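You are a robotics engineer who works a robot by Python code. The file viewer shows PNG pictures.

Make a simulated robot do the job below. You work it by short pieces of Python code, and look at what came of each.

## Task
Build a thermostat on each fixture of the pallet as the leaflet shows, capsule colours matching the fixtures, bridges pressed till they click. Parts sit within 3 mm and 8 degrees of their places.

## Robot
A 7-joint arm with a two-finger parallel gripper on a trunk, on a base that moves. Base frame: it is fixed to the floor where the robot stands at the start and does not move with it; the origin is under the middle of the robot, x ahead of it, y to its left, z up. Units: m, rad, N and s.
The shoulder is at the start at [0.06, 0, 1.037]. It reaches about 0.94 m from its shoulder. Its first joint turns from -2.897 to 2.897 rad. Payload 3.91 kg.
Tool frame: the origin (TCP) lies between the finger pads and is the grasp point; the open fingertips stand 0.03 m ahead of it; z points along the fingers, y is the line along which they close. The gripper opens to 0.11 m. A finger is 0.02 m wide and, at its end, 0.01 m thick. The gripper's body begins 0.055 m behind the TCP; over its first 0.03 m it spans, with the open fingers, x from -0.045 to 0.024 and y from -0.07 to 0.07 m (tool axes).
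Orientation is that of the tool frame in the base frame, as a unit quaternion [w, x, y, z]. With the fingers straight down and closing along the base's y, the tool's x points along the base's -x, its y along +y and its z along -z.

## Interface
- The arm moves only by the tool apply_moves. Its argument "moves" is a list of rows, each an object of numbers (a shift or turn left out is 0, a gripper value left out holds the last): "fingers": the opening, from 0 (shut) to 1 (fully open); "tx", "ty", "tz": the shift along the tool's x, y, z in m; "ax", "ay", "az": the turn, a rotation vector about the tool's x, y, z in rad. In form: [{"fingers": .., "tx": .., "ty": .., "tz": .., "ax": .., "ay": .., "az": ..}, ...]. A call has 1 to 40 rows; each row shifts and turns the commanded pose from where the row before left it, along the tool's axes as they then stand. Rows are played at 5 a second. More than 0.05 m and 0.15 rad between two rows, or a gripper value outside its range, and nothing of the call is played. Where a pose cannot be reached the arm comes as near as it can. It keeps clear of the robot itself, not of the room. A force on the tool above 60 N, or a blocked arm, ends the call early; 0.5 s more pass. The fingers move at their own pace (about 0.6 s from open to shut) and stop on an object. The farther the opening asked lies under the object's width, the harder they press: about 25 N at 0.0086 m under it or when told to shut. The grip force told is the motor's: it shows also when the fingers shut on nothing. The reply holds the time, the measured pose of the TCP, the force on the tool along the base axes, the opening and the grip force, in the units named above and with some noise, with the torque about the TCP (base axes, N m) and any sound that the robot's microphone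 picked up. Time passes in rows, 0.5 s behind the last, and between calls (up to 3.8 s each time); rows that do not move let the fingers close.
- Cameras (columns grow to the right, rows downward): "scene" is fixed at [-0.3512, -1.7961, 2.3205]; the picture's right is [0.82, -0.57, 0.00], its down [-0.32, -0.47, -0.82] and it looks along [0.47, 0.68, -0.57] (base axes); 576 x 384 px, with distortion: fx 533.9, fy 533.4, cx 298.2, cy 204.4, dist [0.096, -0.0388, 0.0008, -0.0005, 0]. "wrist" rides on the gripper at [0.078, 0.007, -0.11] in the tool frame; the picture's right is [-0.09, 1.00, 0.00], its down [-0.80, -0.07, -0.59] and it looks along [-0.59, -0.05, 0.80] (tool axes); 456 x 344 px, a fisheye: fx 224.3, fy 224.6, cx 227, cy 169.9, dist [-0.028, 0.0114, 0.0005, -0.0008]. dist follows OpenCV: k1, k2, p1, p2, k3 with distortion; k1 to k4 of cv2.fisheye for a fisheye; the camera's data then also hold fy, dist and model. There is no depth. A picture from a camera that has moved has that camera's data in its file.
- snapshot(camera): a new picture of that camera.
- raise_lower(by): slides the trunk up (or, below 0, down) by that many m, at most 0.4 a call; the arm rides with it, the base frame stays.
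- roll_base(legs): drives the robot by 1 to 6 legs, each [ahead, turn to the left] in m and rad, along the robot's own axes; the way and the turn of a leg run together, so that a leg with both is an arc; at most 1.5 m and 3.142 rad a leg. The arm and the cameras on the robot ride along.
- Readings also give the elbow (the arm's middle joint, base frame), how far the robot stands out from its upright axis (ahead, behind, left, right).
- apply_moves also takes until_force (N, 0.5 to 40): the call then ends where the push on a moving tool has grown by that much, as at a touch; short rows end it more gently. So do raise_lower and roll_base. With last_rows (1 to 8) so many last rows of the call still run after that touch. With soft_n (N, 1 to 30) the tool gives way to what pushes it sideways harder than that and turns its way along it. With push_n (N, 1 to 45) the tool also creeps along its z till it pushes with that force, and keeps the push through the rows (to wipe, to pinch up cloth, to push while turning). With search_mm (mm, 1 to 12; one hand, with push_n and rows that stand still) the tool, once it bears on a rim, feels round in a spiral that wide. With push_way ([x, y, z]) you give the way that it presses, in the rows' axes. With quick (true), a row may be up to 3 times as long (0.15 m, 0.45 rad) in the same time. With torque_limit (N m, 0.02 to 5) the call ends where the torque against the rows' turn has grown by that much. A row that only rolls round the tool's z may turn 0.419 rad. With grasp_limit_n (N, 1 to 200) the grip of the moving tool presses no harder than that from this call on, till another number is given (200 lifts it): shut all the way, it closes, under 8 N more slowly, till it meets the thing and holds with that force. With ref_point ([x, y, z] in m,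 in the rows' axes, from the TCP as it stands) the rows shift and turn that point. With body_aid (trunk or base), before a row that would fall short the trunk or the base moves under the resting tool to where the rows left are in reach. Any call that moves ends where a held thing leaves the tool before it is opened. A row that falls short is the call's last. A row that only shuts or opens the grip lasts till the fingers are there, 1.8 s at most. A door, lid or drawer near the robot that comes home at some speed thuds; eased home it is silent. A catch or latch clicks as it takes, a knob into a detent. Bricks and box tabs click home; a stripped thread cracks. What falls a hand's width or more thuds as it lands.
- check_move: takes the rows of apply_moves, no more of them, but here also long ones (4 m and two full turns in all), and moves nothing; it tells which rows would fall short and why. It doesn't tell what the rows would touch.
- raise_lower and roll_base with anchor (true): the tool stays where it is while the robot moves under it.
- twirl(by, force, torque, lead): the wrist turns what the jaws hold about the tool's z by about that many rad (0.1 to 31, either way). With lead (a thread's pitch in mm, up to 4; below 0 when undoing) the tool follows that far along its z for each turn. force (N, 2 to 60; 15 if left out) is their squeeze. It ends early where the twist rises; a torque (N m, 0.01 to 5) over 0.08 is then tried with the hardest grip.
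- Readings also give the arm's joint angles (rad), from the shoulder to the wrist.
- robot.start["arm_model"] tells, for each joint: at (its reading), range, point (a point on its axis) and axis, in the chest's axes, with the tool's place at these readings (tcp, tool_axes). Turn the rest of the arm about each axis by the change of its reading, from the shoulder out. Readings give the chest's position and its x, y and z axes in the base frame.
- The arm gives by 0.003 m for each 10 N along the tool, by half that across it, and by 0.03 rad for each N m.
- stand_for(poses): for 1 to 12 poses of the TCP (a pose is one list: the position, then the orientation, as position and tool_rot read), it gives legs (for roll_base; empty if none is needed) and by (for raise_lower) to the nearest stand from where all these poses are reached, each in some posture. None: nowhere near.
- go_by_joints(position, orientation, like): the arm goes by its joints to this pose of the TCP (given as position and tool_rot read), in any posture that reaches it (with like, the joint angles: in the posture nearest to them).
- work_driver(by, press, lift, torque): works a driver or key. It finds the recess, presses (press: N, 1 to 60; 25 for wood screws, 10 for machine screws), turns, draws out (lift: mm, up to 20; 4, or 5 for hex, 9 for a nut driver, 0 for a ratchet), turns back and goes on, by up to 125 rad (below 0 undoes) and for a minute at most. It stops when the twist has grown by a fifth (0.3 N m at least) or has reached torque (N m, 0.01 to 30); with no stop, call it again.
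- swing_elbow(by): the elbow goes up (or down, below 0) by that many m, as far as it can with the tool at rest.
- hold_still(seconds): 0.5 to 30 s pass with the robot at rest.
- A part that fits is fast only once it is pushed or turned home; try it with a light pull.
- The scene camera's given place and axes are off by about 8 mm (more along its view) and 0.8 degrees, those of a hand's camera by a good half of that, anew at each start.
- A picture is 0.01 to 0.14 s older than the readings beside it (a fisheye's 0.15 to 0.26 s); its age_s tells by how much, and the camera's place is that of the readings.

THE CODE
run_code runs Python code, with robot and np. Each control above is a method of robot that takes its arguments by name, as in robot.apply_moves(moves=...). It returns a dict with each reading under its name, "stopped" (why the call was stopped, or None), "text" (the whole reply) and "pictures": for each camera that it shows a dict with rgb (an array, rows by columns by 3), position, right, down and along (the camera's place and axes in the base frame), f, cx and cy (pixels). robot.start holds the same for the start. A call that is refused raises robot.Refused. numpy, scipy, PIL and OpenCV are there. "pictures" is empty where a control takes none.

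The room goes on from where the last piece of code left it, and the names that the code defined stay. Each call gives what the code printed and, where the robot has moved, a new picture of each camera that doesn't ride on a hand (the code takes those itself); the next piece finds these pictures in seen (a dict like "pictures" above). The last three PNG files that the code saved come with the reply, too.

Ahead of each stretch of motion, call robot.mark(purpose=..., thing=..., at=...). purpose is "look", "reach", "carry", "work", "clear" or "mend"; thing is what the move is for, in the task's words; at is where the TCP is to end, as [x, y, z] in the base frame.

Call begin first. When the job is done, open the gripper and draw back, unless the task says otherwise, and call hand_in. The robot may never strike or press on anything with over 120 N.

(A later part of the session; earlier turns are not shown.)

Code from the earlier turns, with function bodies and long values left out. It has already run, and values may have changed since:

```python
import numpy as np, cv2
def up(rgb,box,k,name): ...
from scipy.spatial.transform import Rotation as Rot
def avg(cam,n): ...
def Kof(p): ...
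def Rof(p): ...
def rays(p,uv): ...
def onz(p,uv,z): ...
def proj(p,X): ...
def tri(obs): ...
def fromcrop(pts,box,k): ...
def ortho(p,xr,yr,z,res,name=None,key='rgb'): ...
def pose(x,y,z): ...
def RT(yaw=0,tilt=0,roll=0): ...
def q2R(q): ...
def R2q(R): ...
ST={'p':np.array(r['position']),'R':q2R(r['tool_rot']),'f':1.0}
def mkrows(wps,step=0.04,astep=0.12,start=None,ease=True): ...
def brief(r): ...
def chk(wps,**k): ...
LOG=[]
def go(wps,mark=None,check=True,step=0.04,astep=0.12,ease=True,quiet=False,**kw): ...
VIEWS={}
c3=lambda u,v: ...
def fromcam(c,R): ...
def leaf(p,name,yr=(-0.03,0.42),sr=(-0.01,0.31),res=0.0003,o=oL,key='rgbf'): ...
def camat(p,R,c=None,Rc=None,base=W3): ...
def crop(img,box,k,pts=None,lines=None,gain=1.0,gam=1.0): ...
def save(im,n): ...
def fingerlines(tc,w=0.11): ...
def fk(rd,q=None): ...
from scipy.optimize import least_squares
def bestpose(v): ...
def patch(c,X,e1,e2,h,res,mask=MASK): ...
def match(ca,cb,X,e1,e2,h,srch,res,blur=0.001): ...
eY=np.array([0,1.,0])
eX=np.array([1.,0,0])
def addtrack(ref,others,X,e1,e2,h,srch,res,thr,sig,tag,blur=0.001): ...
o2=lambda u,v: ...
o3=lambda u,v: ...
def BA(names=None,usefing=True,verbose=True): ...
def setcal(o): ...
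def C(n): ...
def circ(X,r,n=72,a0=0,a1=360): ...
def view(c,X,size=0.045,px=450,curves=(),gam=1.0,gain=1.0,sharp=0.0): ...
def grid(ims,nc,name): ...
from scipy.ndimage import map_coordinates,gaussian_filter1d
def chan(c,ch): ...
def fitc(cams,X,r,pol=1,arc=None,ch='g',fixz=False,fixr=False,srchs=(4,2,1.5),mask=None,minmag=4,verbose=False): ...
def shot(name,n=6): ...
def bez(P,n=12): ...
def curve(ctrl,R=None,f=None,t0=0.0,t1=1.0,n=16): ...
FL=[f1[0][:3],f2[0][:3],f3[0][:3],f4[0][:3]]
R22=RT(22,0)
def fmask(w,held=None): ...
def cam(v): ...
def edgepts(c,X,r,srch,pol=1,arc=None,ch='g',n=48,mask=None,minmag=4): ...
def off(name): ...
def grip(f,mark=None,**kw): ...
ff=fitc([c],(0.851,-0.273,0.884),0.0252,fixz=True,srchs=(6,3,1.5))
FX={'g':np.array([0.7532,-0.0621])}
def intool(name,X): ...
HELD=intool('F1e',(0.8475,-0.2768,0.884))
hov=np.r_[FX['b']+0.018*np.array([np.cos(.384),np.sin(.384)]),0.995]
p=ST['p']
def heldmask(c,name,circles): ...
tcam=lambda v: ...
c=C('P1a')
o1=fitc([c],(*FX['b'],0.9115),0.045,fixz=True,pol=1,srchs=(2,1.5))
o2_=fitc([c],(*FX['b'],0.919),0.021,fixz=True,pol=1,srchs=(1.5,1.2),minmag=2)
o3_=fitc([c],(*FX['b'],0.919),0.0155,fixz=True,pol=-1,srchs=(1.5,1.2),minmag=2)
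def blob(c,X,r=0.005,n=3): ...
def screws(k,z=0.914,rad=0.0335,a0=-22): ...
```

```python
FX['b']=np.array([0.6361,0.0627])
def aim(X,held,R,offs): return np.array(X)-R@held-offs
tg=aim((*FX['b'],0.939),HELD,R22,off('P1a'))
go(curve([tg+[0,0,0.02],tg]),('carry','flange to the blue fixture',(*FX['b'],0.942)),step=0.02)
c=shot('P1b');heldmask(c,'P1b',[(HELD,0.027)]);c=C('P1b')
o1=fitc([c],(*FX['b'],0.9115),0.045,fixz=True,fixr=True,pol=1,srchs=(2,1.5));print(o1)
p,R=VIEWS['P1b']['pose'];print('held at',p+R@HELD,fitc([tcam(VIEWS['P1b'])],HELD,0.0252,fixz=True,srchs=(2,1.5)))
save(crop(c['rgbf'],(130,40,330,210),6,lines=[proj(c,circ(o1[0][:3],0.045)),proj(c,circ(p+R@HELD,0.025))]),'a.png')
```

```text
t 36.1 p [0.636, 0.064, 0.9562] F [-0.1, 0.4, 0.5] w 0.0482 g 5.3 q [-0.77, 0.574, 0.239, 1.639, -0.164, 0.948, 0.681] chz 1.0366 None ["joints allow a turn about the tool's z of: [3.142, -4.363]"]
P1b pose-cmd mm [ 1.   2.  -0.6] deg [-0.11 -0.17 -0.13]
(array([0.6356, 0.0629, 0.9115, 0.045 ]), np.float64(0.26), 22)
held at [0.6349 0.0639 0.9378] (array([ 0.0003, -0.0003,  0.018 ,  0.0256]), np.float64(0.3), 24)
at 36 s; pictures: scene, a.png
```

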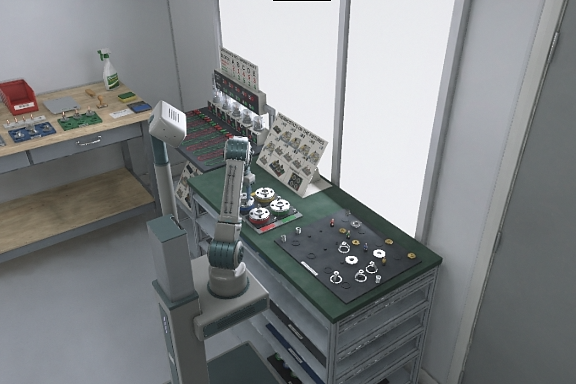

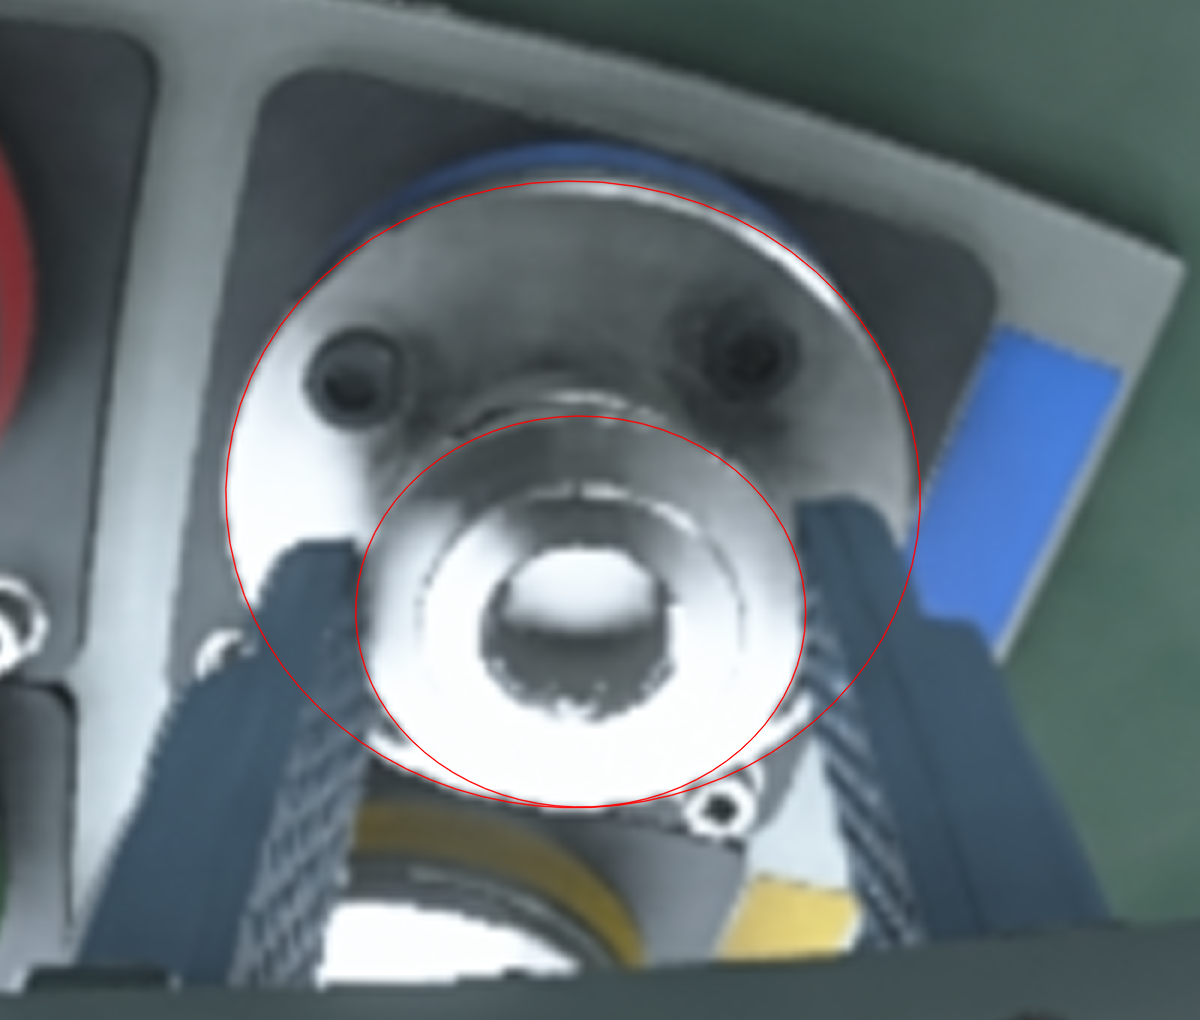

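```python
def down(dxy,dz,F,mark=None,step=0.002,pre=0.0,R=None,**kw):
    """correct sideways in the first row(s), then sink until touch"""
    p=ST['p'].copy();a=p+[dxy[0],dxy[1],-pre]
    r1,e1=mkrows([(a,R,None)],step=0.005,astep=0.05,ease=False) if (pre>0 or np.any(dxy)) else ([],(p,ST['R'],ST['f']))
    r2,e2=mkrows([(a-[0,0,dz-pre],None,None)],step=step,ease=False,start=e1)
    if mark: robot.mark(purpose=mark[0],thing=mark[1],at=[float(v) for v in (mark[2] if len(mark)>2 else e2[0])])
    r=robot.apply_moves(moves=r1+r2,until_force=F,**kw);brief(r);ST['r']=r
    z=(fk(r)[0][2]+r['position'][2])/2-0.0003
    ST['p']=np.array([a[0],a[1],z if r['stopped'] else e2[0][2]]);ST['R']=e2[1]
    LOG.append((e2,{k:v for k,v in r.items() if k!='pictures'}))
    return r
r=down((0.0009,-0.001),0.020,3,('carry','flange into the blue fixture',(*FX['b'],0.941)),pre=0.001)
c=shot('P1c');heldmask(c,'P1c',[(HELD,0.027)]);c=C('P1c')
o1=fitc([c],(*FX['b'],0.9115),0.045,fixz=True,fixr=True,pol=1,srchs=(2,1.5));print(o1)
p,R=VIEWS['P1c']['pose'];print(p,'held at',p+R@HELD)
save(crop(c['rgbf'],(130,40,330,210),6,lines=[proj(c,circ(o1[0][:3],0.045)),proj(c,circ(p+R@HELD,0.025))]),'a.png')
```

```text
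t 38.7 p [0.6363, 0.0615, 0.9416] F [0.1, -0.3, 0.8] w 0.0483 g 4.9 q [-0.768, 0.592, 0.234, 1.656, -0.169, 0.915, 0.681] chz 1.0366 stopped in row 10: the force on the tool changed by as much as was asked; the commanded pose now lies on the row's line, as far along as the tool got ["joints allow a turn about the tool's z of: [3.142, -4.363]", "stopped in row 10: the force on the tool changed by as much as was asked; the commanded pose now lies on the row's line, as far along as the tool got"]
P1c pose-cmd mm [1.3 1.  0.1] deg [-0.15 -0.19 -0.14]
(array([0.636 , 0.0629, 0.9115, 0.045 ]), np.float64(0.32), 31)
[0.6362 0.0619 0.9416] held at [0.6361 0.0619 0.9235]
at 39 s; pictures: scene, a.png
```

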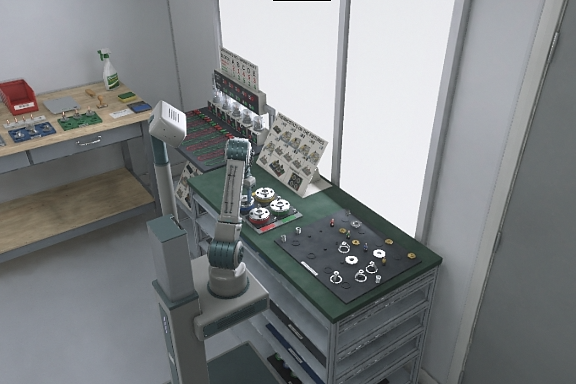

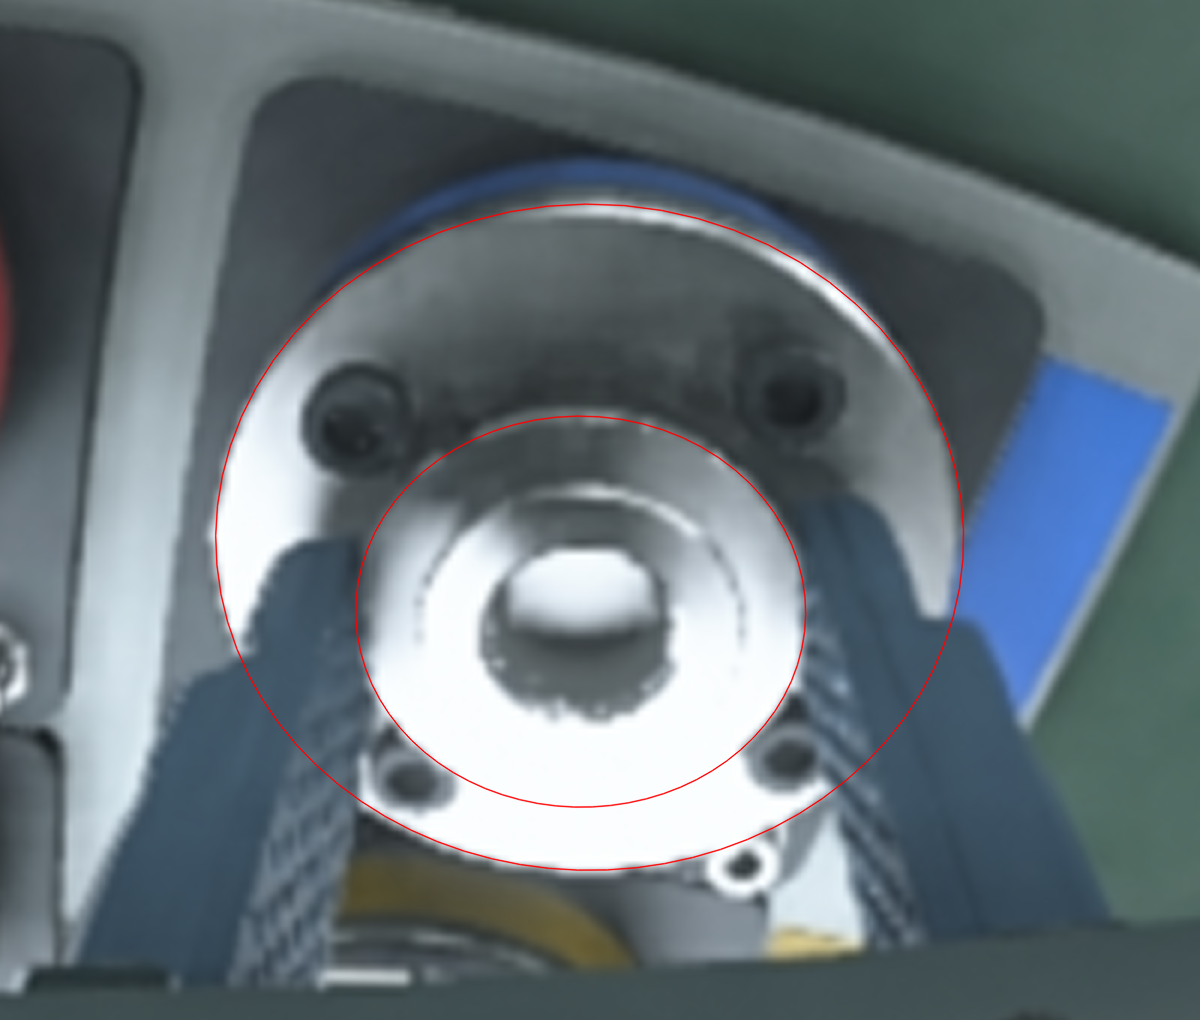

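```python
grip(0.56,('clear','flange on the blue fixture'))
go([(ST['p']+[0,0,0.045],None,None)],('clear','flange on the blue fixture'),step=0.03)
c=shot('P1d')
o1=fitc([c],(*FX['b'],0.9115),0.045,fixz=True,fixr=True,pol=1,srchs=(2,1.5));print(o1)
o2_=fitc([c],(*FX['b'],0.9225),0.025,fixz=True,pol=0,srchs=(2,1.5),minmag=2);print(o2_)
grid([view(c,(*FX['b'],0.92),0.05,700,sharp=0.7,curves=cs) for cs in([],[circ(o[0][:3],o[0][3]) for o in(o1,o2_)])],2,'a.png')
def cyl(X,r,z0,z1): return [circ((X[0],X[1],z0),r),circ((X[0],X[1],z1),r)]
grid([view(C(n),(0.731,-0.238,0.885),0.025,350,sharp=0.7,curves=cyl((0.731,-0.238),0.0098,0.869,0.897)) for n in('F1a','T0','W4','W5')]+[view(C(n),(0.648,-0.24,0.885),0.025,350,sharp=0.7,curves=cyl((0.648,-0.24),0.0098,0.869,0.897)) for n in('W3','W5','P1a','P1d')],4,'b.png')
```

```text
t 39.3 p [0.6363, 0.0617, 0.9414] F [-0.5, -0.4, 0.9] w 0.0609 g 0.0 q [-0.768, 0.592, 0.234, 1.656, -0.169, 0.915, 0.681] chz 1.0366 None ['mean force: [0.28, -0.15, 0.14]', "joints allow a turn about the tool's z of: [3.142, -4.363]"]
t 40.4 p [0.6345, 0.0607, 0.9872] F [-0.7, -0.1, -0.2] w 0.0609 g 0.1 q [-0.761, 0.531, 0.246, 1.616, -0.15, 1.014, 0.667] chz 1.0366 None ["joints allow a turn about the tool's z of: [3.142, -4.363]"]
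P1d pose-cmd mm [-0.1  0.4  0.5] deg [-0.1  -0.17 -0.1 ]
(array([0.6359, 0.0623, 0.9115, 0.045 ]), np.float64(0.32), 41)
(array([0.6362, 0.0615, 0.9225, 0.0253]), np.float64(0.31), 35)
at 40 s; pictures: scene, a.png, b.png
```

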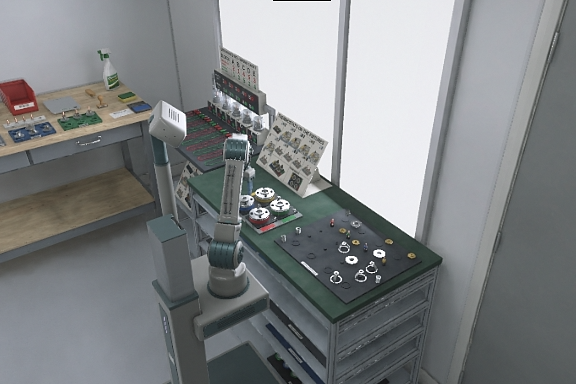

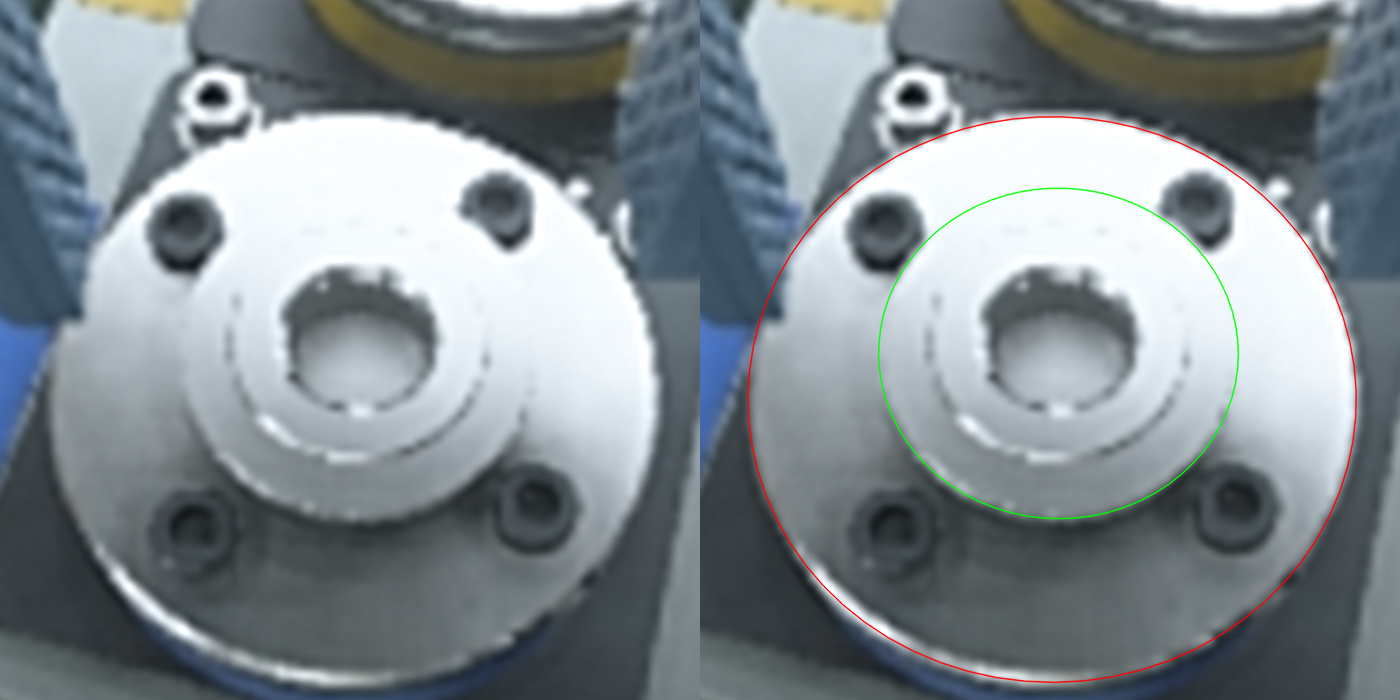

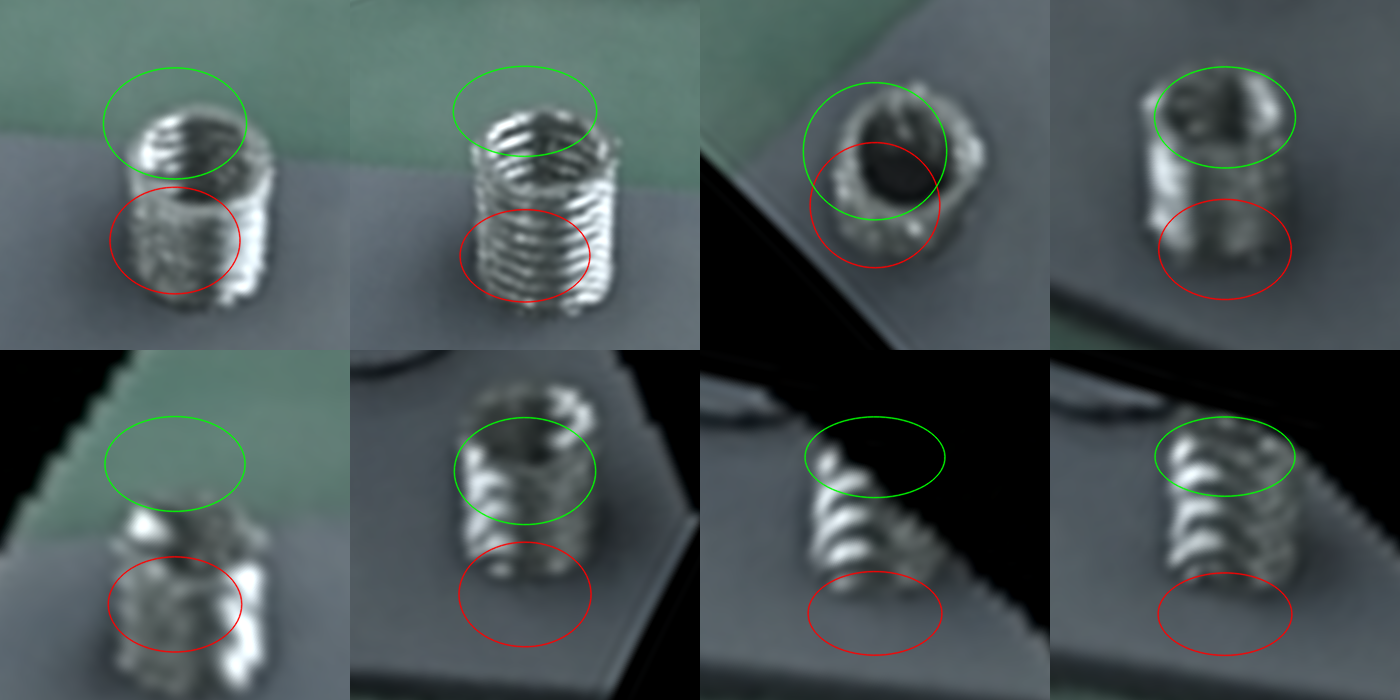

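```python
bk=view.back[-8:]
s1=tri([(C(n),bk[i](*uv)) for i,(n,uv) in enumerate([('F1a',(200,156)),('T0',(193,152)),('W4',(208,150)),('W5',(163,112))])]);print(s1)
s2=tri([(C('W3'),bk[4](190,190)),(C('W5'),bk[5](178,80)),(C('P1d'),bk[7](185,100))]);print(s2)
X=np.array([0.6362,0.0615])
cs=[circ((*X,0.9255),0.0178),circ((*X,0.9255),0.0115),circ((*X,0.913),0.0105)]
X2=FL[1]
cs2=[circ((*X2[:2],0.8875),0.0178),circ((*X2[:2],0.8875),0.0115),circ((*X2[:2],0.875),0.0105)]
grid([view(c,(*X,0.92),0.03,600,sharp=0.7,curves=cs),view(C('F1b'),X2,0.03,600,sharp=0.7,curves=cs2,gain=1.5)],2,'a.png')
grid([view(C(n),s1[0]-[0,0,0.012],0.025,350,sharp=0.7,curves=cyl(s1[0],0.0098,0.869,s1[0][2])) for n in('F1a','T0','W4','W5')],4,'b.png')
```

```text
(array([ 0.7347, -0.2408,  0.8931]), [array([-0.2, -0.4]), array([0.5, 1.3]), array([-0.5, -0.5]), array([ 0.2, -0. ])])
(array([ 0.6493, -0.2506,  0.8918]), [array([-0.1, -0.1]), array([ 0.8, -0.2]), array([-0.6,  0.1])])
at 40 s; pictures: a.png, b.png
```

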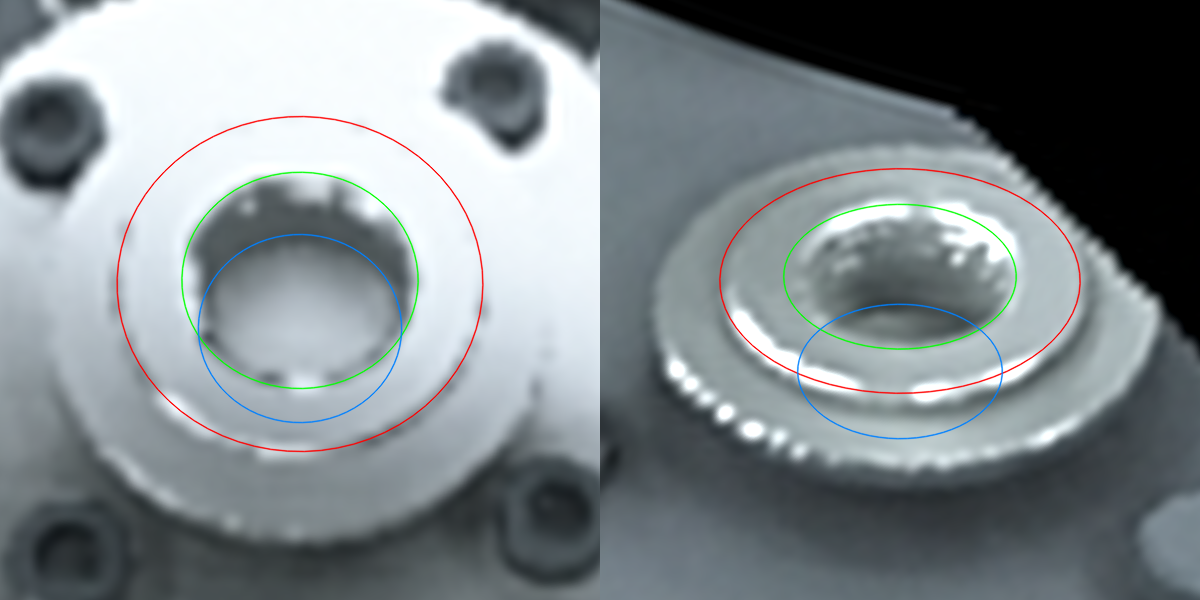

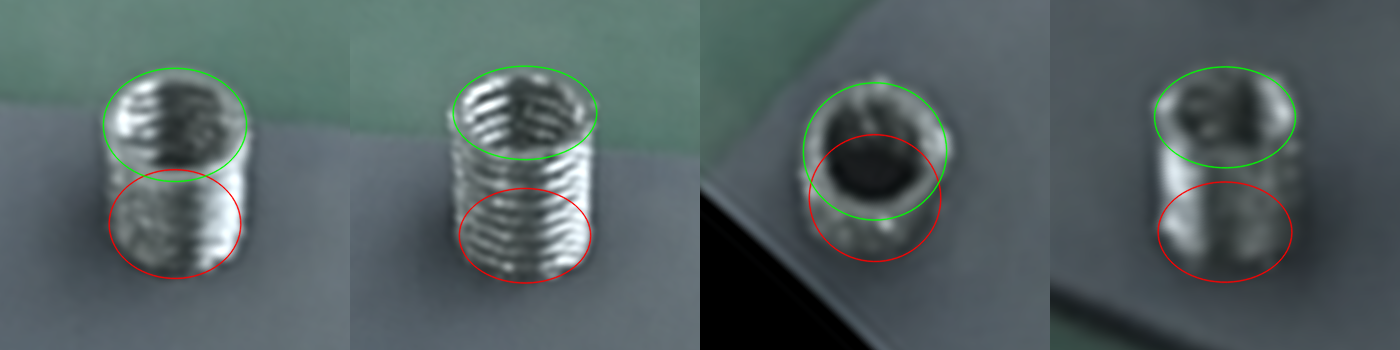

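```python
SP=[np.array([0.6493,-0.2506]),np.array([0.7347,-0.2408])]
def transit(dest,R,f,h=0.03,mark=None,t0=0.1,t1=0.9,up=None,step=0.042):
    p=ST['p'];dest=np.array(dest,float);zt=max(p[2],dest[2])+h
    w=[]
    if up: 
        # straight lift first
        w=[(p+[0,0,up],None,None)];sv=dict(ST);ST['p']=p+[0,0,up];w+=curve([np.r_[p[:2],zt],np.r_[dest[:2],zt],dest],R,f,t0,t1);ST.update(sv)
    else: w=curve([np.r_[p[:2],zt],np.r_[dest[:2],zt],dest],R,f,t0,t1)
    return go(w,mark,step=step)
transit((*(SP[0]-0.001),0.945),R22,0.33,h=0.02,mark=('reach','spring for the blue fixture',(*SP[0],0.9135)))
c=shot('S1a')
def fitcyl(cams,X,r,z0,z1,fixr=False,ch='g',pol=0,srchs=(2.5,1.5,1.2),minmag=2,sides=True,top=True,bot=False):
    """upright cylinder: silhouette sides and far top arc"""
    x=np.array([X[0],X[1],r],float)
    for s in srchs:
        E=[]
        for c in cams:
            if top: E.append((c,'c',z1,edgepts(c,(*x[:2],z1),x[2],s,pol,[(85,275)],ch,minmag=minmag)))
            if bot: E.append((c,'c',z0,edgepts(c,(*x[:2],z0),x[2],s,pol,[(-80,80)],ch,minmag=minmag)))
            if sides:
                dd=np.hypot(*(c['position'][:2]-x[:2]));a=np.degrees(np.arccos(min(1,x[2]/dd)));e=[]
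                az=np.arctan2(*(c['position'][:2]-x[:2])[::-1]);G=chan(c,ch)
                for sg in(-1,1):
                    U=np.array([np.cos(az+sg*np.radians(a)),np.sin(az+sg*np.radians(a)),0]);ss=np.arange(-s-1,s+1.01,0.1)
                    P=np.array([(*x[:2],z) for z in np.linspace(z0,z1,12)])+x[2]*U;q=proj(c,P);t=q[-1]-q[0];t/=np.linalg.norm(t);nn=np.array([t[1],-t[0]]);nn*=np.sign((proj(c,P[0]+1e-4*U)[0]-q[0])@nn)
                    pp=q[:,None]+ss[None,:,None]*nn
                    ok=[(pp[i].min()>1 and pp[i,:,0].max()<454 and c['mask'][np.round(pp[i,:,1]).astype(int),np.round(pp[i,:,0]).astype(int)].min()>0) for i in range(12)]
                    if sum(ok)<3: continue
                    pp=pp[ok];g=map_coordinates(G,[pp[...,1],pp[...,0]],order=3).mean(0);g=gaussian_filter1d(g,3,order=1)*-10;g=(np.abs(g) if pol==0 else g*pol)[10:-10];k=g.argmax()
                    if 0<k<len(g)-1: e+=list(pp[:,k+10])
                E.append((c,'s',0,np.array(e).reshape(-1,2)))
        E=[(c,k,z,rays(c,e)) for c,k,z,e in E if len(e)>2]
        def res(y):
            rr=x[2] if fixr else y[2];o=[]
            for c,k,z,d in E:
                if k=='c':
                    Q=c['position']+d*((z-c['position'][2])/d[:,2])[:,None];o.append(np.linalg.norm(Q[:,:2]-y[:2],axis=1)-rr)
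                else:
                    u=d[:,:2]/np.linalg.norm(d[:,:2],axis=1)[:,None];v=y[:2]-c['position'][:2];o.append(np.abs(u[:,0]*v[1]-u[:,1]*v[0])-rr)
            return np.concatenate(o)*1000
        so=least_squares(res,x[:2] if fixr else x,loss='soft_l1',f_scale=0.2,x_scale=1e-3);x[:len(so.x)]=so.x
    return x,np.median(np.abs(so.fun)).round(2),len(so.fun)
o=fitcyl([c],SP[0],0.0098,0.869,0.893,pol=1,bot=True);print(o)
grid([view(c,(*o[0][:2],0.882),0.025,600,sharp=0.7,curves=cs) for cs in([],cyl(o[0],o[0][2],0.869,0.893))],2,'a.png')
```

```text
t 42.8 p [0.6483, -0.2503, 0.9456] F [0.2, -1.2, 0.4] w 0.037 g 0.1 q [-0.244, 0.195, 0.11, 2.279, -0.035, 0.672, -0.009] chz 1.0366 None ["joints allow a turn about the tool's z of: [4.189, -4.014]"]
S1a pose-cmd mm [1.3 1.2 0.5] deg [-0.09  0.18  0.01]
(array([ 0.65  , -0.2512,  0.0094]), np.float64(0.11), 57)
at 43 s; pictures: scene, a.png
```

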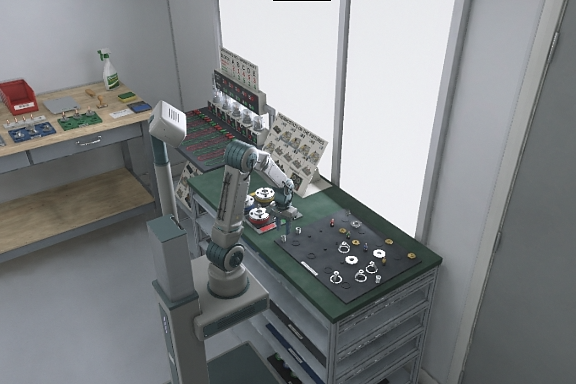

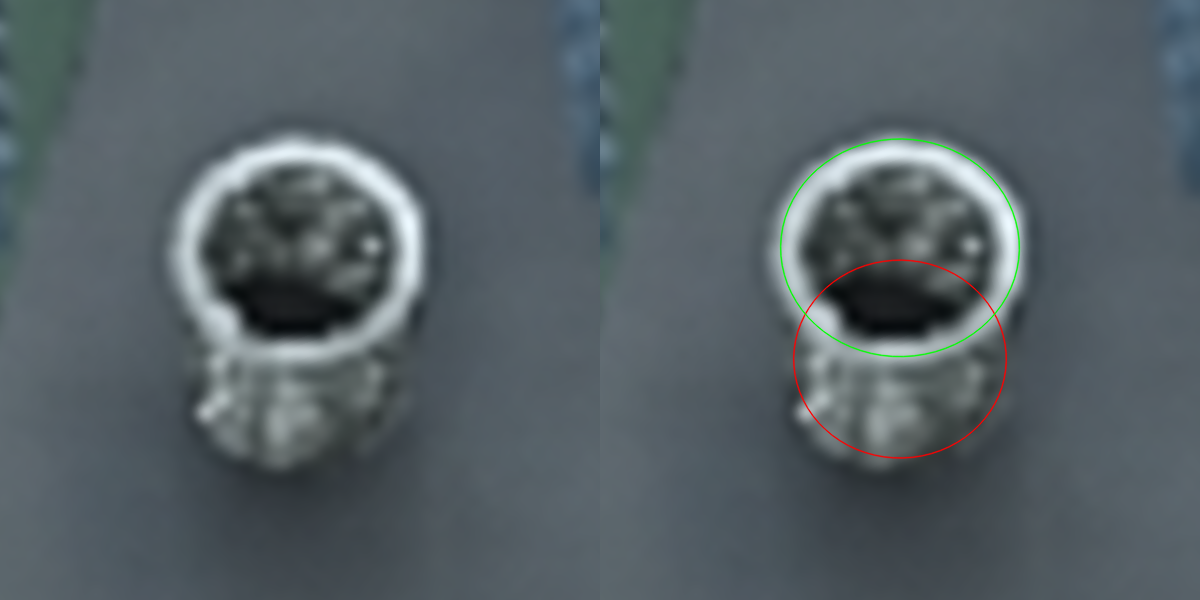

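```python
o=fitc([c],(*o[0][:2],0.893),0.0098,fixz=True,srchs=(2,1.5));print(o)
def pick(X,zt,fopen,thing,name,F=6,offs=None,purpose='reach',R=None,pic=True):
    tg=np.array([X[0],X[1],zt])-offs
    go(curve([np.r_[tg[:2],ST['p'][2]-0.3*(ST['p'][2]-zt)],tg],R,fopen,t1=0.6),(purpose,thing,(X[0],X[1],zt)),step=0.02)
    r=grip(0.0,grasp_limit_n=F)
    return shot(name,4)
c=pick(o[0],0.9135,0.28,'spring for the blue fixture','S1b',offs=np.array([0.0013,0.0008,0.0005]))
p,R=VIEWS['S1b']['pose']
o=fitc([c],(*o[0][:2],0.893),0.0098,fixz=True,srchs=(2,1.5),mask=fmask(0.03));print(o,p)
HELD=intool('S1b',o[0][:3]);print(HELD)
grid([view(c,(*o[0][:2],0.882),0.025,600,sharp=0.7,curves=cs) for cs in([],cyl(o[0],o[0][3],0.869,0.893))],2,'a.png')
```

```text
(array([ 0.6495, -0.2512,  0.893 ,  0.0098]), np.float64(0.15), 48)
t 43.7 p [0.6494, -0.2512, 0.9141] F [0.4, 0.1, 0.2] w 0.0315 g 0.1 q [-0.251, 0.265, 0.105, 2.309, -0.052, 0.574, 0.005] chz 1.0366 None ["joints allow a turn about the tool's z of: [4.189, -4.014]"]
t 45.1 p [0.6494, -0.2511, 0.914] F [-0.2, 0.4, -0.2] w 0.019 g 6.6 q [-0.248, 0.262, 0.106, 2.313, -0.047, 0.565, 0.0] chz 1.0366 None ['mean force: [-0.16, -0.01, -0.07]', "joints allow a turn about the tool's z of: [4.189, -4.014]"]
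S1b pose-cmd mm [0.8 0.6 0.9] deg [ 0.17 -0.11  0.01]
(array([ 0.6495, -0.2512,  0.893 ,  0.0099]), np.float64(0.18), 40) [ 0.649  -0.2515  0.9139]
[-0.0005  0.      0.0209]
at 45 s; pictures: scene, a.png
```

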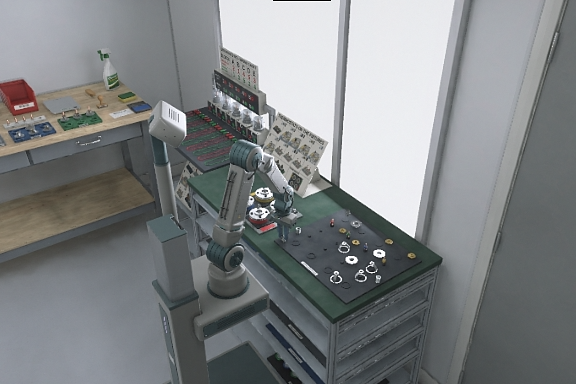

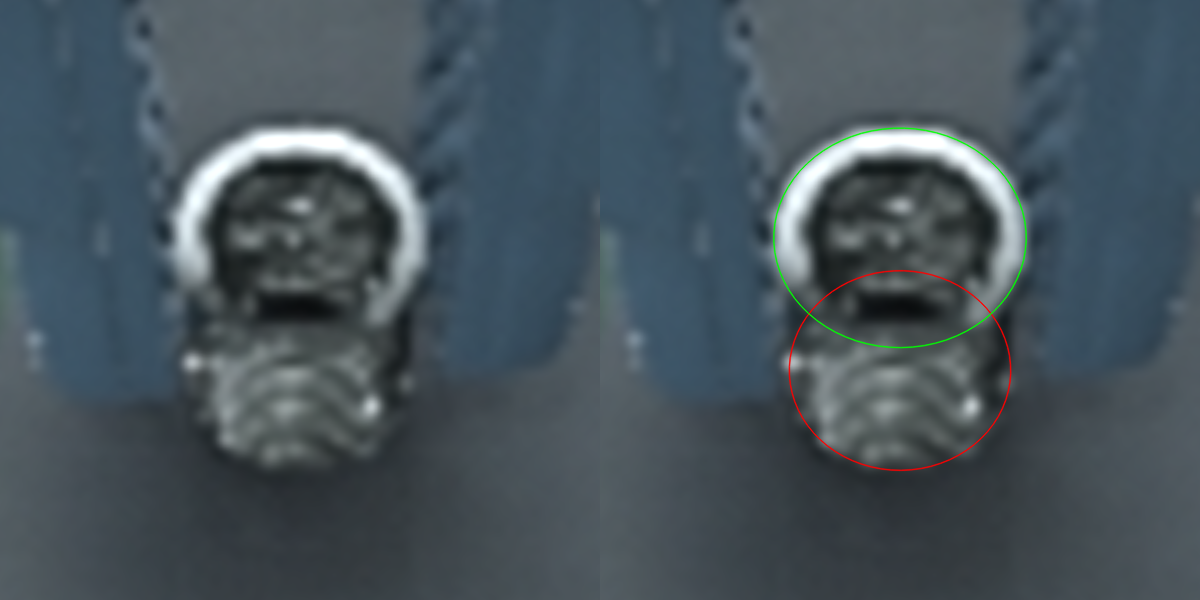

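```python
def matchm(ca,cb,X,h,srch,res=0.0002,blur=0.0005):
    A,ma=patch(ca,X,eX,eY,h,res,ca['mask']);Bb,mb=patch(cb,X,eX,eY,h+srch,res,cb['mask'])
    if (ma>0).mean()<0.97: return None
    hp=lambda I:cv2.GaussianBlur(I,(0,0),blur/res)
    Cc=cv2.matchTemplate(hp(Bb),hp(A),cv2.TM_CCOEFF_NORMED); j,i=np.unravel_index(Cc.argmax(),Cc.shape)
    if min(i,j)==0 or max(i,j)>=Cc.shape[0]-1: return None
    if (mb[j:j+A.shape[0],i:i+A.shape[1]]>0).mean()<0.97: return None
    dx=0.5*(Cc[j,i-1]-Cc[j,i+1])/(Cc[j,i-1]-2*Cc[j,i]+Cc[j,i+1]);dy=0.5*(Cc[j-1,i]-Cc[j+1,i])/(Cc[j-1,i]-2*Cc[j,i]+Cc[j+1,i])
    m=(Cc.shape[0]-1)/2
    return np.array([(i+dx-m)*res,(j+dy-m)*res,0]),Cc[j,i]
def pallet_feats():
    F=[]
    for k in FX: F+=[(X,0.007) for X in screws(k,0.9155,0.033)]
    ctr=np.mean(list(FX.values()),0)
    u=(FX['y']+FX['g']-FX['b']-FX['r']);u/=np.linalg.norm(u);v=np.array([-u[1],u[0]])
    for k,s in(('b',1),('y',1),('r',-1),('g',-1)):
        for a in(-0.034,0.036):
            for b in (0.0605,0.082): F.append((np.r_[FX[k]+a*u+s*b*v,0.8705],0.007))
    for a in(-0.107,0.126):
        for s in(-1,1): F.append((np.r_[ctr+a*u+s*0.149*v,0.8705],0.008))
    return F
def register(ref,cur,verbose=True,thr=0.9):
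    """shift (3) to add to the pose of cur so that it agrees with ref"""
    ca,cb=C(ref),C(cur);P=[];U=[]
    for X,h in pallet_feats():
        m=matchm(ca,cb,X,h,0.004)
        if m and m[1]>thr: P.append(X);U.append(proj(cb,X+m[0])[0])
    P=np.array(P);U=np.array(U);p,R=VIEWS[cur].get('pose2',VIEWS[cur]['pose'])
    def res(x):
        e=(proj(camat(p+x[:3]*1e-3,Rot.from_rotvec(np.radians(x[3:])).as_matrix()@R),P)-U).ravel()/0.25
        return np.r_[np.sign(e)*np.sqrt(2*(np.sqrt(1+e*e)-1)),x[:3]/0.7,x[3:]/0.06]
    so=least_squares(res,np.zeros(6))
    VIEWS[cur]['pose2']=(p+so.x[:3]*1e-3,Rot.from_rotvec(np.radians(so.x[3:])).as_matrix()@R)
    if verbose: print('reg',cur,so.x.round(2),len(P),np.median(np.abs(so.fun[:-6])*0.25).round(2))
    return C(cur)
def pose(name): return VIEWS[name].get('pose2',VIEWS[name]['pose'])
FLC={'b':np.array([0.6362,0.0615])}
tg=aim((*FLC['b'],0.9255+0.005+0.024),HELD,R22,np.array([0.001,0.001,0.0003]))
transit(tg,R22,0,h=0.045,up=0.01,mark=('carry','spring to the blue fixture',(*FLC['b'],0.956)))
c=shot('S1c');heldmask(c,'S1c',[(HELD,0.011),(HELD+[0,0,0.024],0.011)]);c=register('P1d','S1c')
o=fitc([tcam(VIEWS['S1c'])],HELD,0.0099,fixz=True,srchs=(2,1.5),mask=fmask(0.03));print(o,HELD)
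p,R=pose('S1c');bot=p+R@(HELD+[0,0,0.024]);print('bottom',bot,'err mm',(FLC['b']-bot[:2])*1000)
def flcurves(X,dz=0): return [circ((*X,0.9225+dz),0.025),circ((*X,0.9255+dz),0.0178),circ((*X,0.9255+dz),0.0113)]
grid([view(c,(*FLC['b'],0.93),0.04,650,sharp=0.7,curves=cs) for cs in([],flcurves(FLC['b'])+cyl(bot,0.0098,bot[2],bot[2]+0.024))],2,'a.png')
```

```text
t 47.6 p [0.6327, 0.0603, 0.974] F [-0.3, 0.3, -0.4] w 0.019 g 5.9 q [-0.75, 0.543, 0.258, 1.637, -0.161, 0.981, 0.674] chz 1.0366 None ["joints allow a turn about the tool's z of: [3.316, -4.363]"]
S1c pose-cmd mm [-1.   0.  -0.6] deg [ 0.04 -0.08 -0.01]
reg S1c [-0.03 -0.39  0.56 -0.01  0.04  0.04] 21 0.12
(array([-0.0004,  0.0001,  0.0209,  0.0099]), np.float64(0.22), 24) [-0.0005  0.      0.0209]
bottom [0.6342 0.0602 0.9301] err mm [2.0337 1.327 ]
at 48 s; pictures: scene, a.png
```

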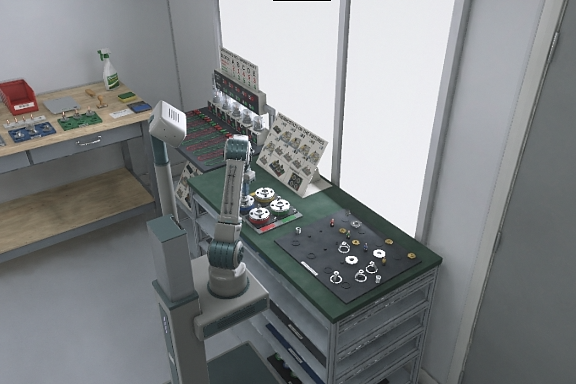

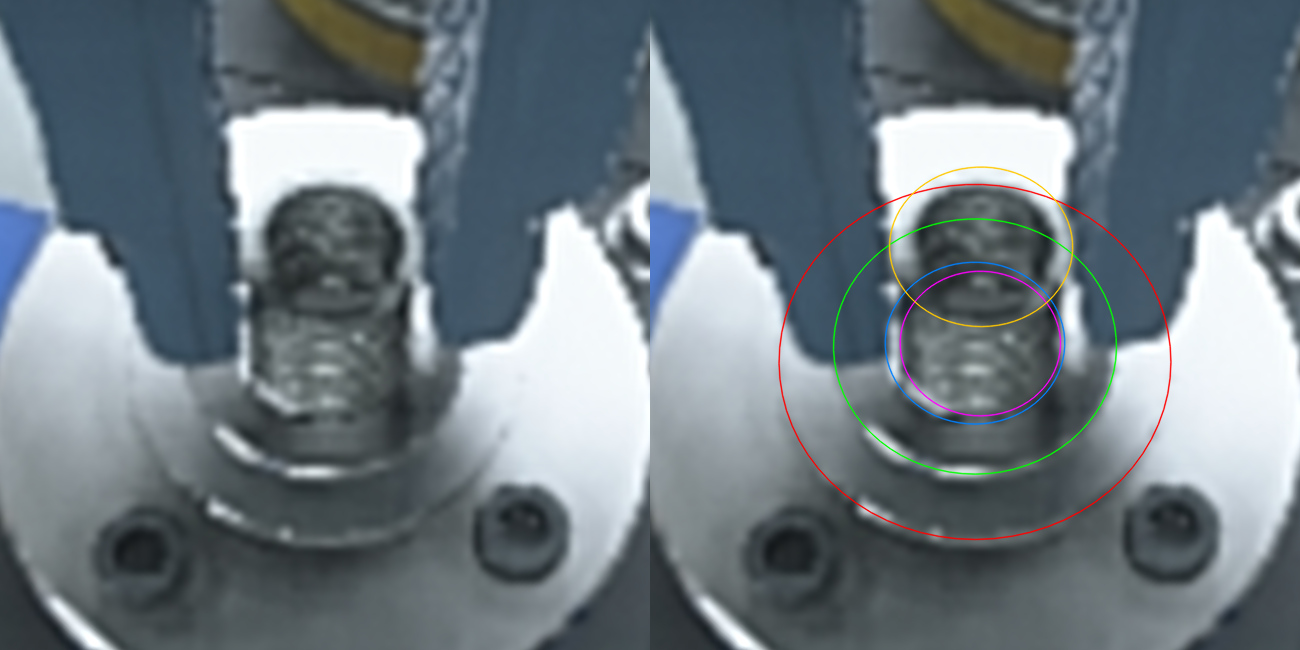

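```python
r=down((0.0016,0.0011),0.023,2.5,('carry','spring into the blue flange',(*FLC['b'],0.956)),pre=0.0015)
c=shot('S1d');heldmask(c,'S1d',[(HELD,0.011),(HELD+[0,0,0.024],0.011)]);c=register('P1d','S1d')
p,R=pose('S1d');bot=p+R@(HELD+[0,0,0.024]);print(p,'bottom',bot,'err mm',(FLC['b']-bot[:2])*1000)
grid([view(c,(*FLC['b'],0.93),0.04,650,sharp=0.7,curves=cs) for cs in([],flcurves(FLC['b'])+cyl(bot,0.0098,bot[2],bot[2]+0.024))],2,'a.png')
```

```text
t 50.4 p [0.6367, 0.0628, 0.9567] F [0.1, -0.2, 0.6] w 0.019 g 6.4 q [-0.752, 0.574, 0.253, 1.644, -0.168, 0.942, 0.675] chz 1.0366 stopped in row 12: the force on the tool changed by as much as was asked; the commanded pose now lies on the row's line, as far along as the tool got ["joints allow a turn about the tool's z of: [3.142, -4.363]", "stopped in row 12: the force on the tool changed by as much as was asked; the commanded pose now lies on the row's line, as far along as the tool got"]
S1d pose-cmd mm [ 0.2  1.4 -0. ] deg [ 0.18 -0.08  0.01]
reg S1d [ 0.37 -1.03  0.32  0.01  0.01  0.02] 18 0.14
[0.637  0.0618 0.9563] bottom [0.6375 0.0622 0.9114] err mm [-1.2534 -0.6638]
at 50 s; pictures: scene, a.png
```

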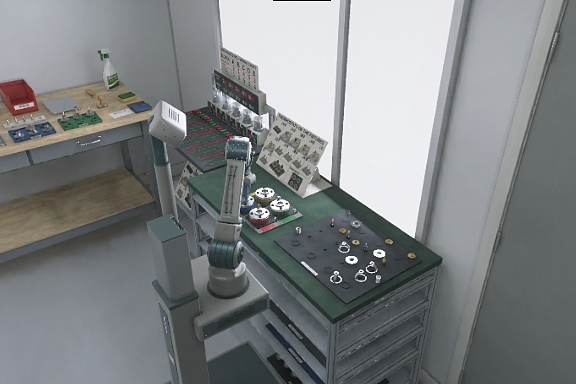

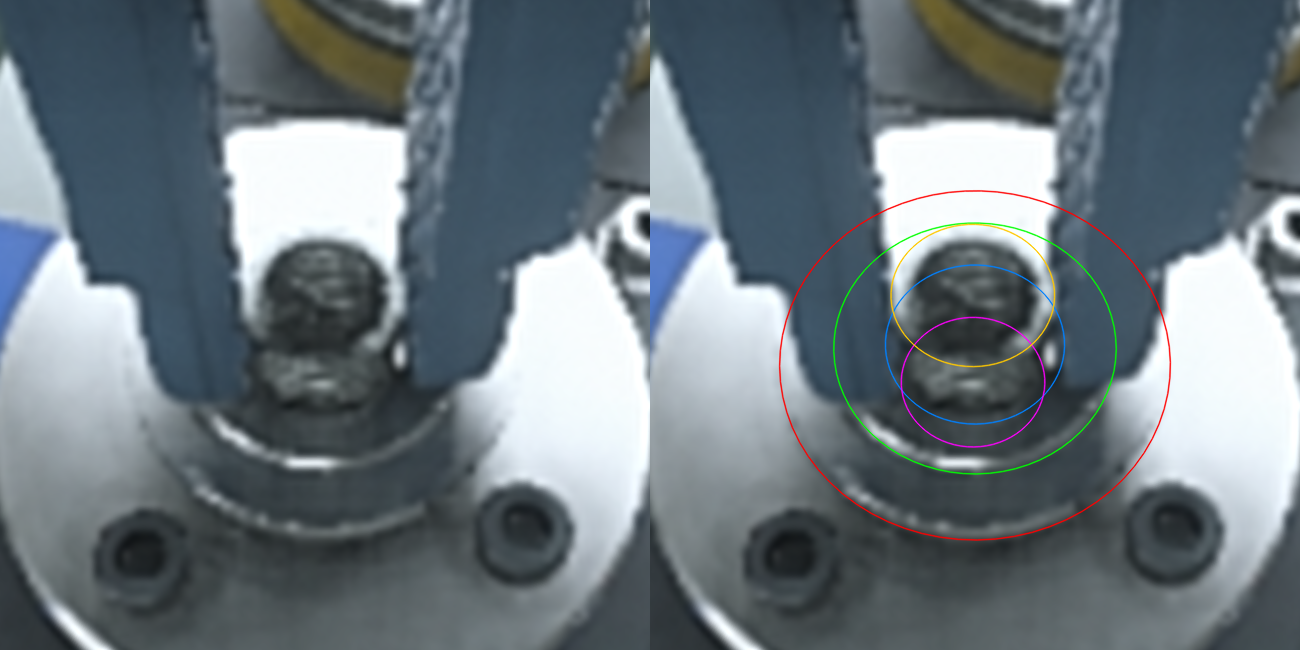

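```python
def release(f,thing,up=0.04,name=None,ref='P1d'):
    robot.mark(purpose='clear',thing=thing,at=[float(v) for v in ST['p']+[0,0,up]])
    r=grip(f)
    go([(ST['p']+[0,0,up],None,None)],None,step=0.025)
    if name:
        shot(name);return register(ref,name)
c=release(0.29,'spring on the blue fixture',0.035,'S1e')
o=fitc([c],(0.637,0.062,0.9354),0.0075,pol=-1,fixz=True,srchs=(2,1.5));print(o)
o2_=fitc([c],(0.637,0.062,0.9255),0.0178,pol=1,fixz=True,srchs=(1.5,1.2),arc=[(-100,100)],minmag=2);print(o2_)
grid([view(c,(*FLC['b'],0.93),0.04,650,sharp=0.7,curves=cs) for cs in([],flcurves(o2_[0][:2])+[circ(o[0][:3],o[0][3]),circ(o[0][:3],0.0098)])],2,'a.png')
```

```text
t 51.0 p [0.6378, 0.061, 0.9561] F [0.5, -0.3, 0.3] w 0.0323 g 0.1 q [-0.75, 0.574, 0.251, 1.642, -0.168, 0.942, 0.674] chz 1.0366 None ['mean force: [0.03, 0.2, 0.03]', "joints allow a turn about the tool's z of: [3.142, -4.363]"]
t 51.8 p [0.6376, 0.0602, 0.99] F [0.3, -1.3, 0.1] w 0.0323 g 0.1 q [-0.745, 0.529, 0.26, 1.611, -0.152, 1.019, 0.661] chz 1.0366 None ["joints allow a turn about the tool's z of: [3.142, -4.363]"]
S1e pose-cmd mm [ 0.9 -0.8 -1. ] deg [ 0.14 -0.06  0.  ]
reg S1e [-0.09  0.26 -1.95  0.   -0.02  0.05] 23 0.07
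(array([0.6375, 0.0623, 0.9354, 0.0076]), np.float64(0.28), 48)
(array([0.6361, 0.0621, 0.9255, 0.0171]), np.float64(0.46), 27)
at 52 s; pictures: scene, a.png
```

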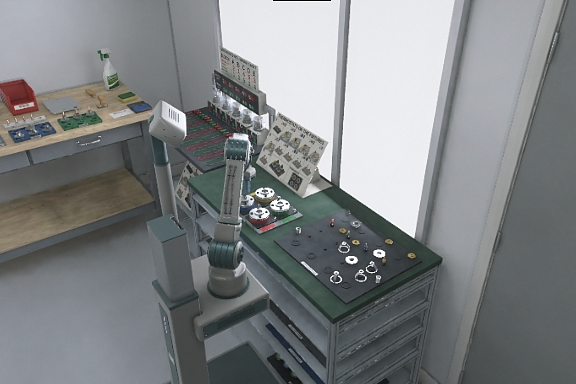

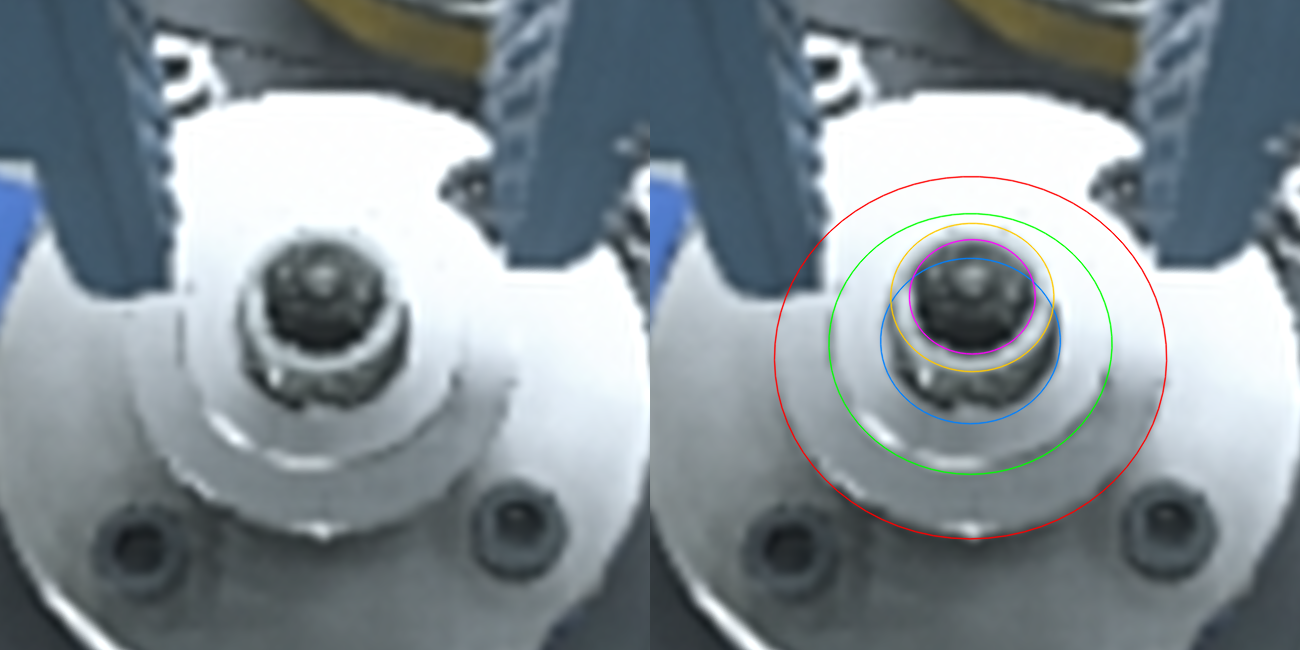

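```python
print([robot.snapshot(camera='wrist')['pictures']['wrist']['age_s'] for i in range(5)])
shot('S1f');c=register('P1d','S1f');c=register('S1e','S1f')
print(VIEWS['S1f']['position'],VIEWS['S1e']['position'], np.abs(VIEWS['S1f']['rgbf']-VIEWS['S1e']['rgbf']).mean())
```

```text
[0.187, 0.187, 0.187, 0.187, 0.187]
S1f pose-cmd mm [ 0.9 -0.8 -1. ] deg [ 0.14 -0.06  0.  ]
reg S1f [-0.08  0.26 -1.96  0.   -0.01  0.04] 23 0.06
reg S1f [-0.01 -0.    0.01  0.    0.   -0.  ] 24 0.01
[0.5617 0.0381 1.1001] [0.5617 0.0381 1.1001] 4.4638057
at 52 s; pictures: none, as the robot has not moved
```

```python
del VIEWS['S1f']
def go(wps,mark=None,check=True,step=0.04,astep=0.12,ease=True,quiet=False,still=1,**kw):
    rows,e=mkrows(wps,step=step,astep=astep,ease=ease)
    rows+=[dict(fingers=float(e[2]))]*still
    if check:
        c=robot.check_move(moves=rows)['text']
        if 'every row is in reach' not in c: raise Exception(c)
    if mark: robot.mark(purpose=mark[0],thing=mark[1],at=[float(v) for v in (mark[2] if len(mark)>2 else e[0])])
    r=robot.apply_moves(moves=rows,**kw)
    if not quiet: brief(r)
    ST['r']=r
    LOG.append((e,{k:v for k,v in r.items() if k!='pictures'}))
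    if r['stopped'] : ST.update(p=np.array(r['position']),R=q2R(r['tool_rot']),f=e[2]);raise Exception('stopped: '+r['text'])
    ST.update(p=e[0],R=e[1],f=e[2])
    return r
def brief(r):
    extra=[l for l in r['text'].split('\n') if l.split(':')[0] not in ('t','position','tool_rot','wrist_force','moment','gripper_width','finger_force','joint angles','elbow','trunk travel left (down, up)','robot x, y, heading','stands out','chest position','chest axes',"joints allow a turn about the tool's z of")]
    print('t',r['t'],'p',r['position'],'F',r['wrist_force'],'w',r['gripper_width'],'g',r['finger_force'],'q',r['joint angles'],'chz',r['chest position'][2],[e[:110] for e in extra])
SPT={'b':np.array([0.6375,0.0623])}
BR=[np.array([0.9024,-0.3489]),np.array([0.897,-0.446])]
transit((*(BR[0]-0.001),0.95),R22,0.42,h=0.02,mark=('reach','brass disc for the blue fixture',(*BR[0],0.8995)))
c=shot('B1a')
o=fitc([c],(*BR[0],0.8775),0.016,fixz=True,ch='y');print(o,fitc([c,C('F1a'),C('W4'),C('W5')],(*BR[0],0.8775),0.016,ch='y'))
save(crop(c['rgbf'],(0,0,456,220),3,lines=[proj(c,circ(o[0][:3],0.016))]),'a.png')
def brcurves(X,z): return [circ((*X[:2],z),0.016),circ((*X[:2],z+0.004),0.008),circ((*X[:2],z+0.004),0.005)]
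grid([view(cc,o[0][:3],0.025,450,sharp=0.7,curves=cs) for cc,cs in((c,[]),(c,brcurves(o[0],0.8775)))]+[view(c,(*BR[1],0.8775),0.025,450,sharp=0.7)],3,'b.png')
```

```text
t 55.1 p [0.904, -0.352, 0.9494] F [-0.5, 0.4, 0.1] w 0.0464 g 0.0 q [0.044, 0.695, 0.122, 1.429, -0.087, 1.021, -0.295] chz 1.0366 []
B1a pose-cmd mm [ 2.4 -2.2 -1.1] deg [ 0.25 -0.01  0.1 ]
(array([ 0.902 , -0.351 ,  0.8775,  0.0157]), np.float64(0.08), 48) (array([ 0.9026, -0.3497,  0.8768,  0.016 ]), np.float64(0.45), 190)
at 55 s; pictures: scene, a.png, b.png
```

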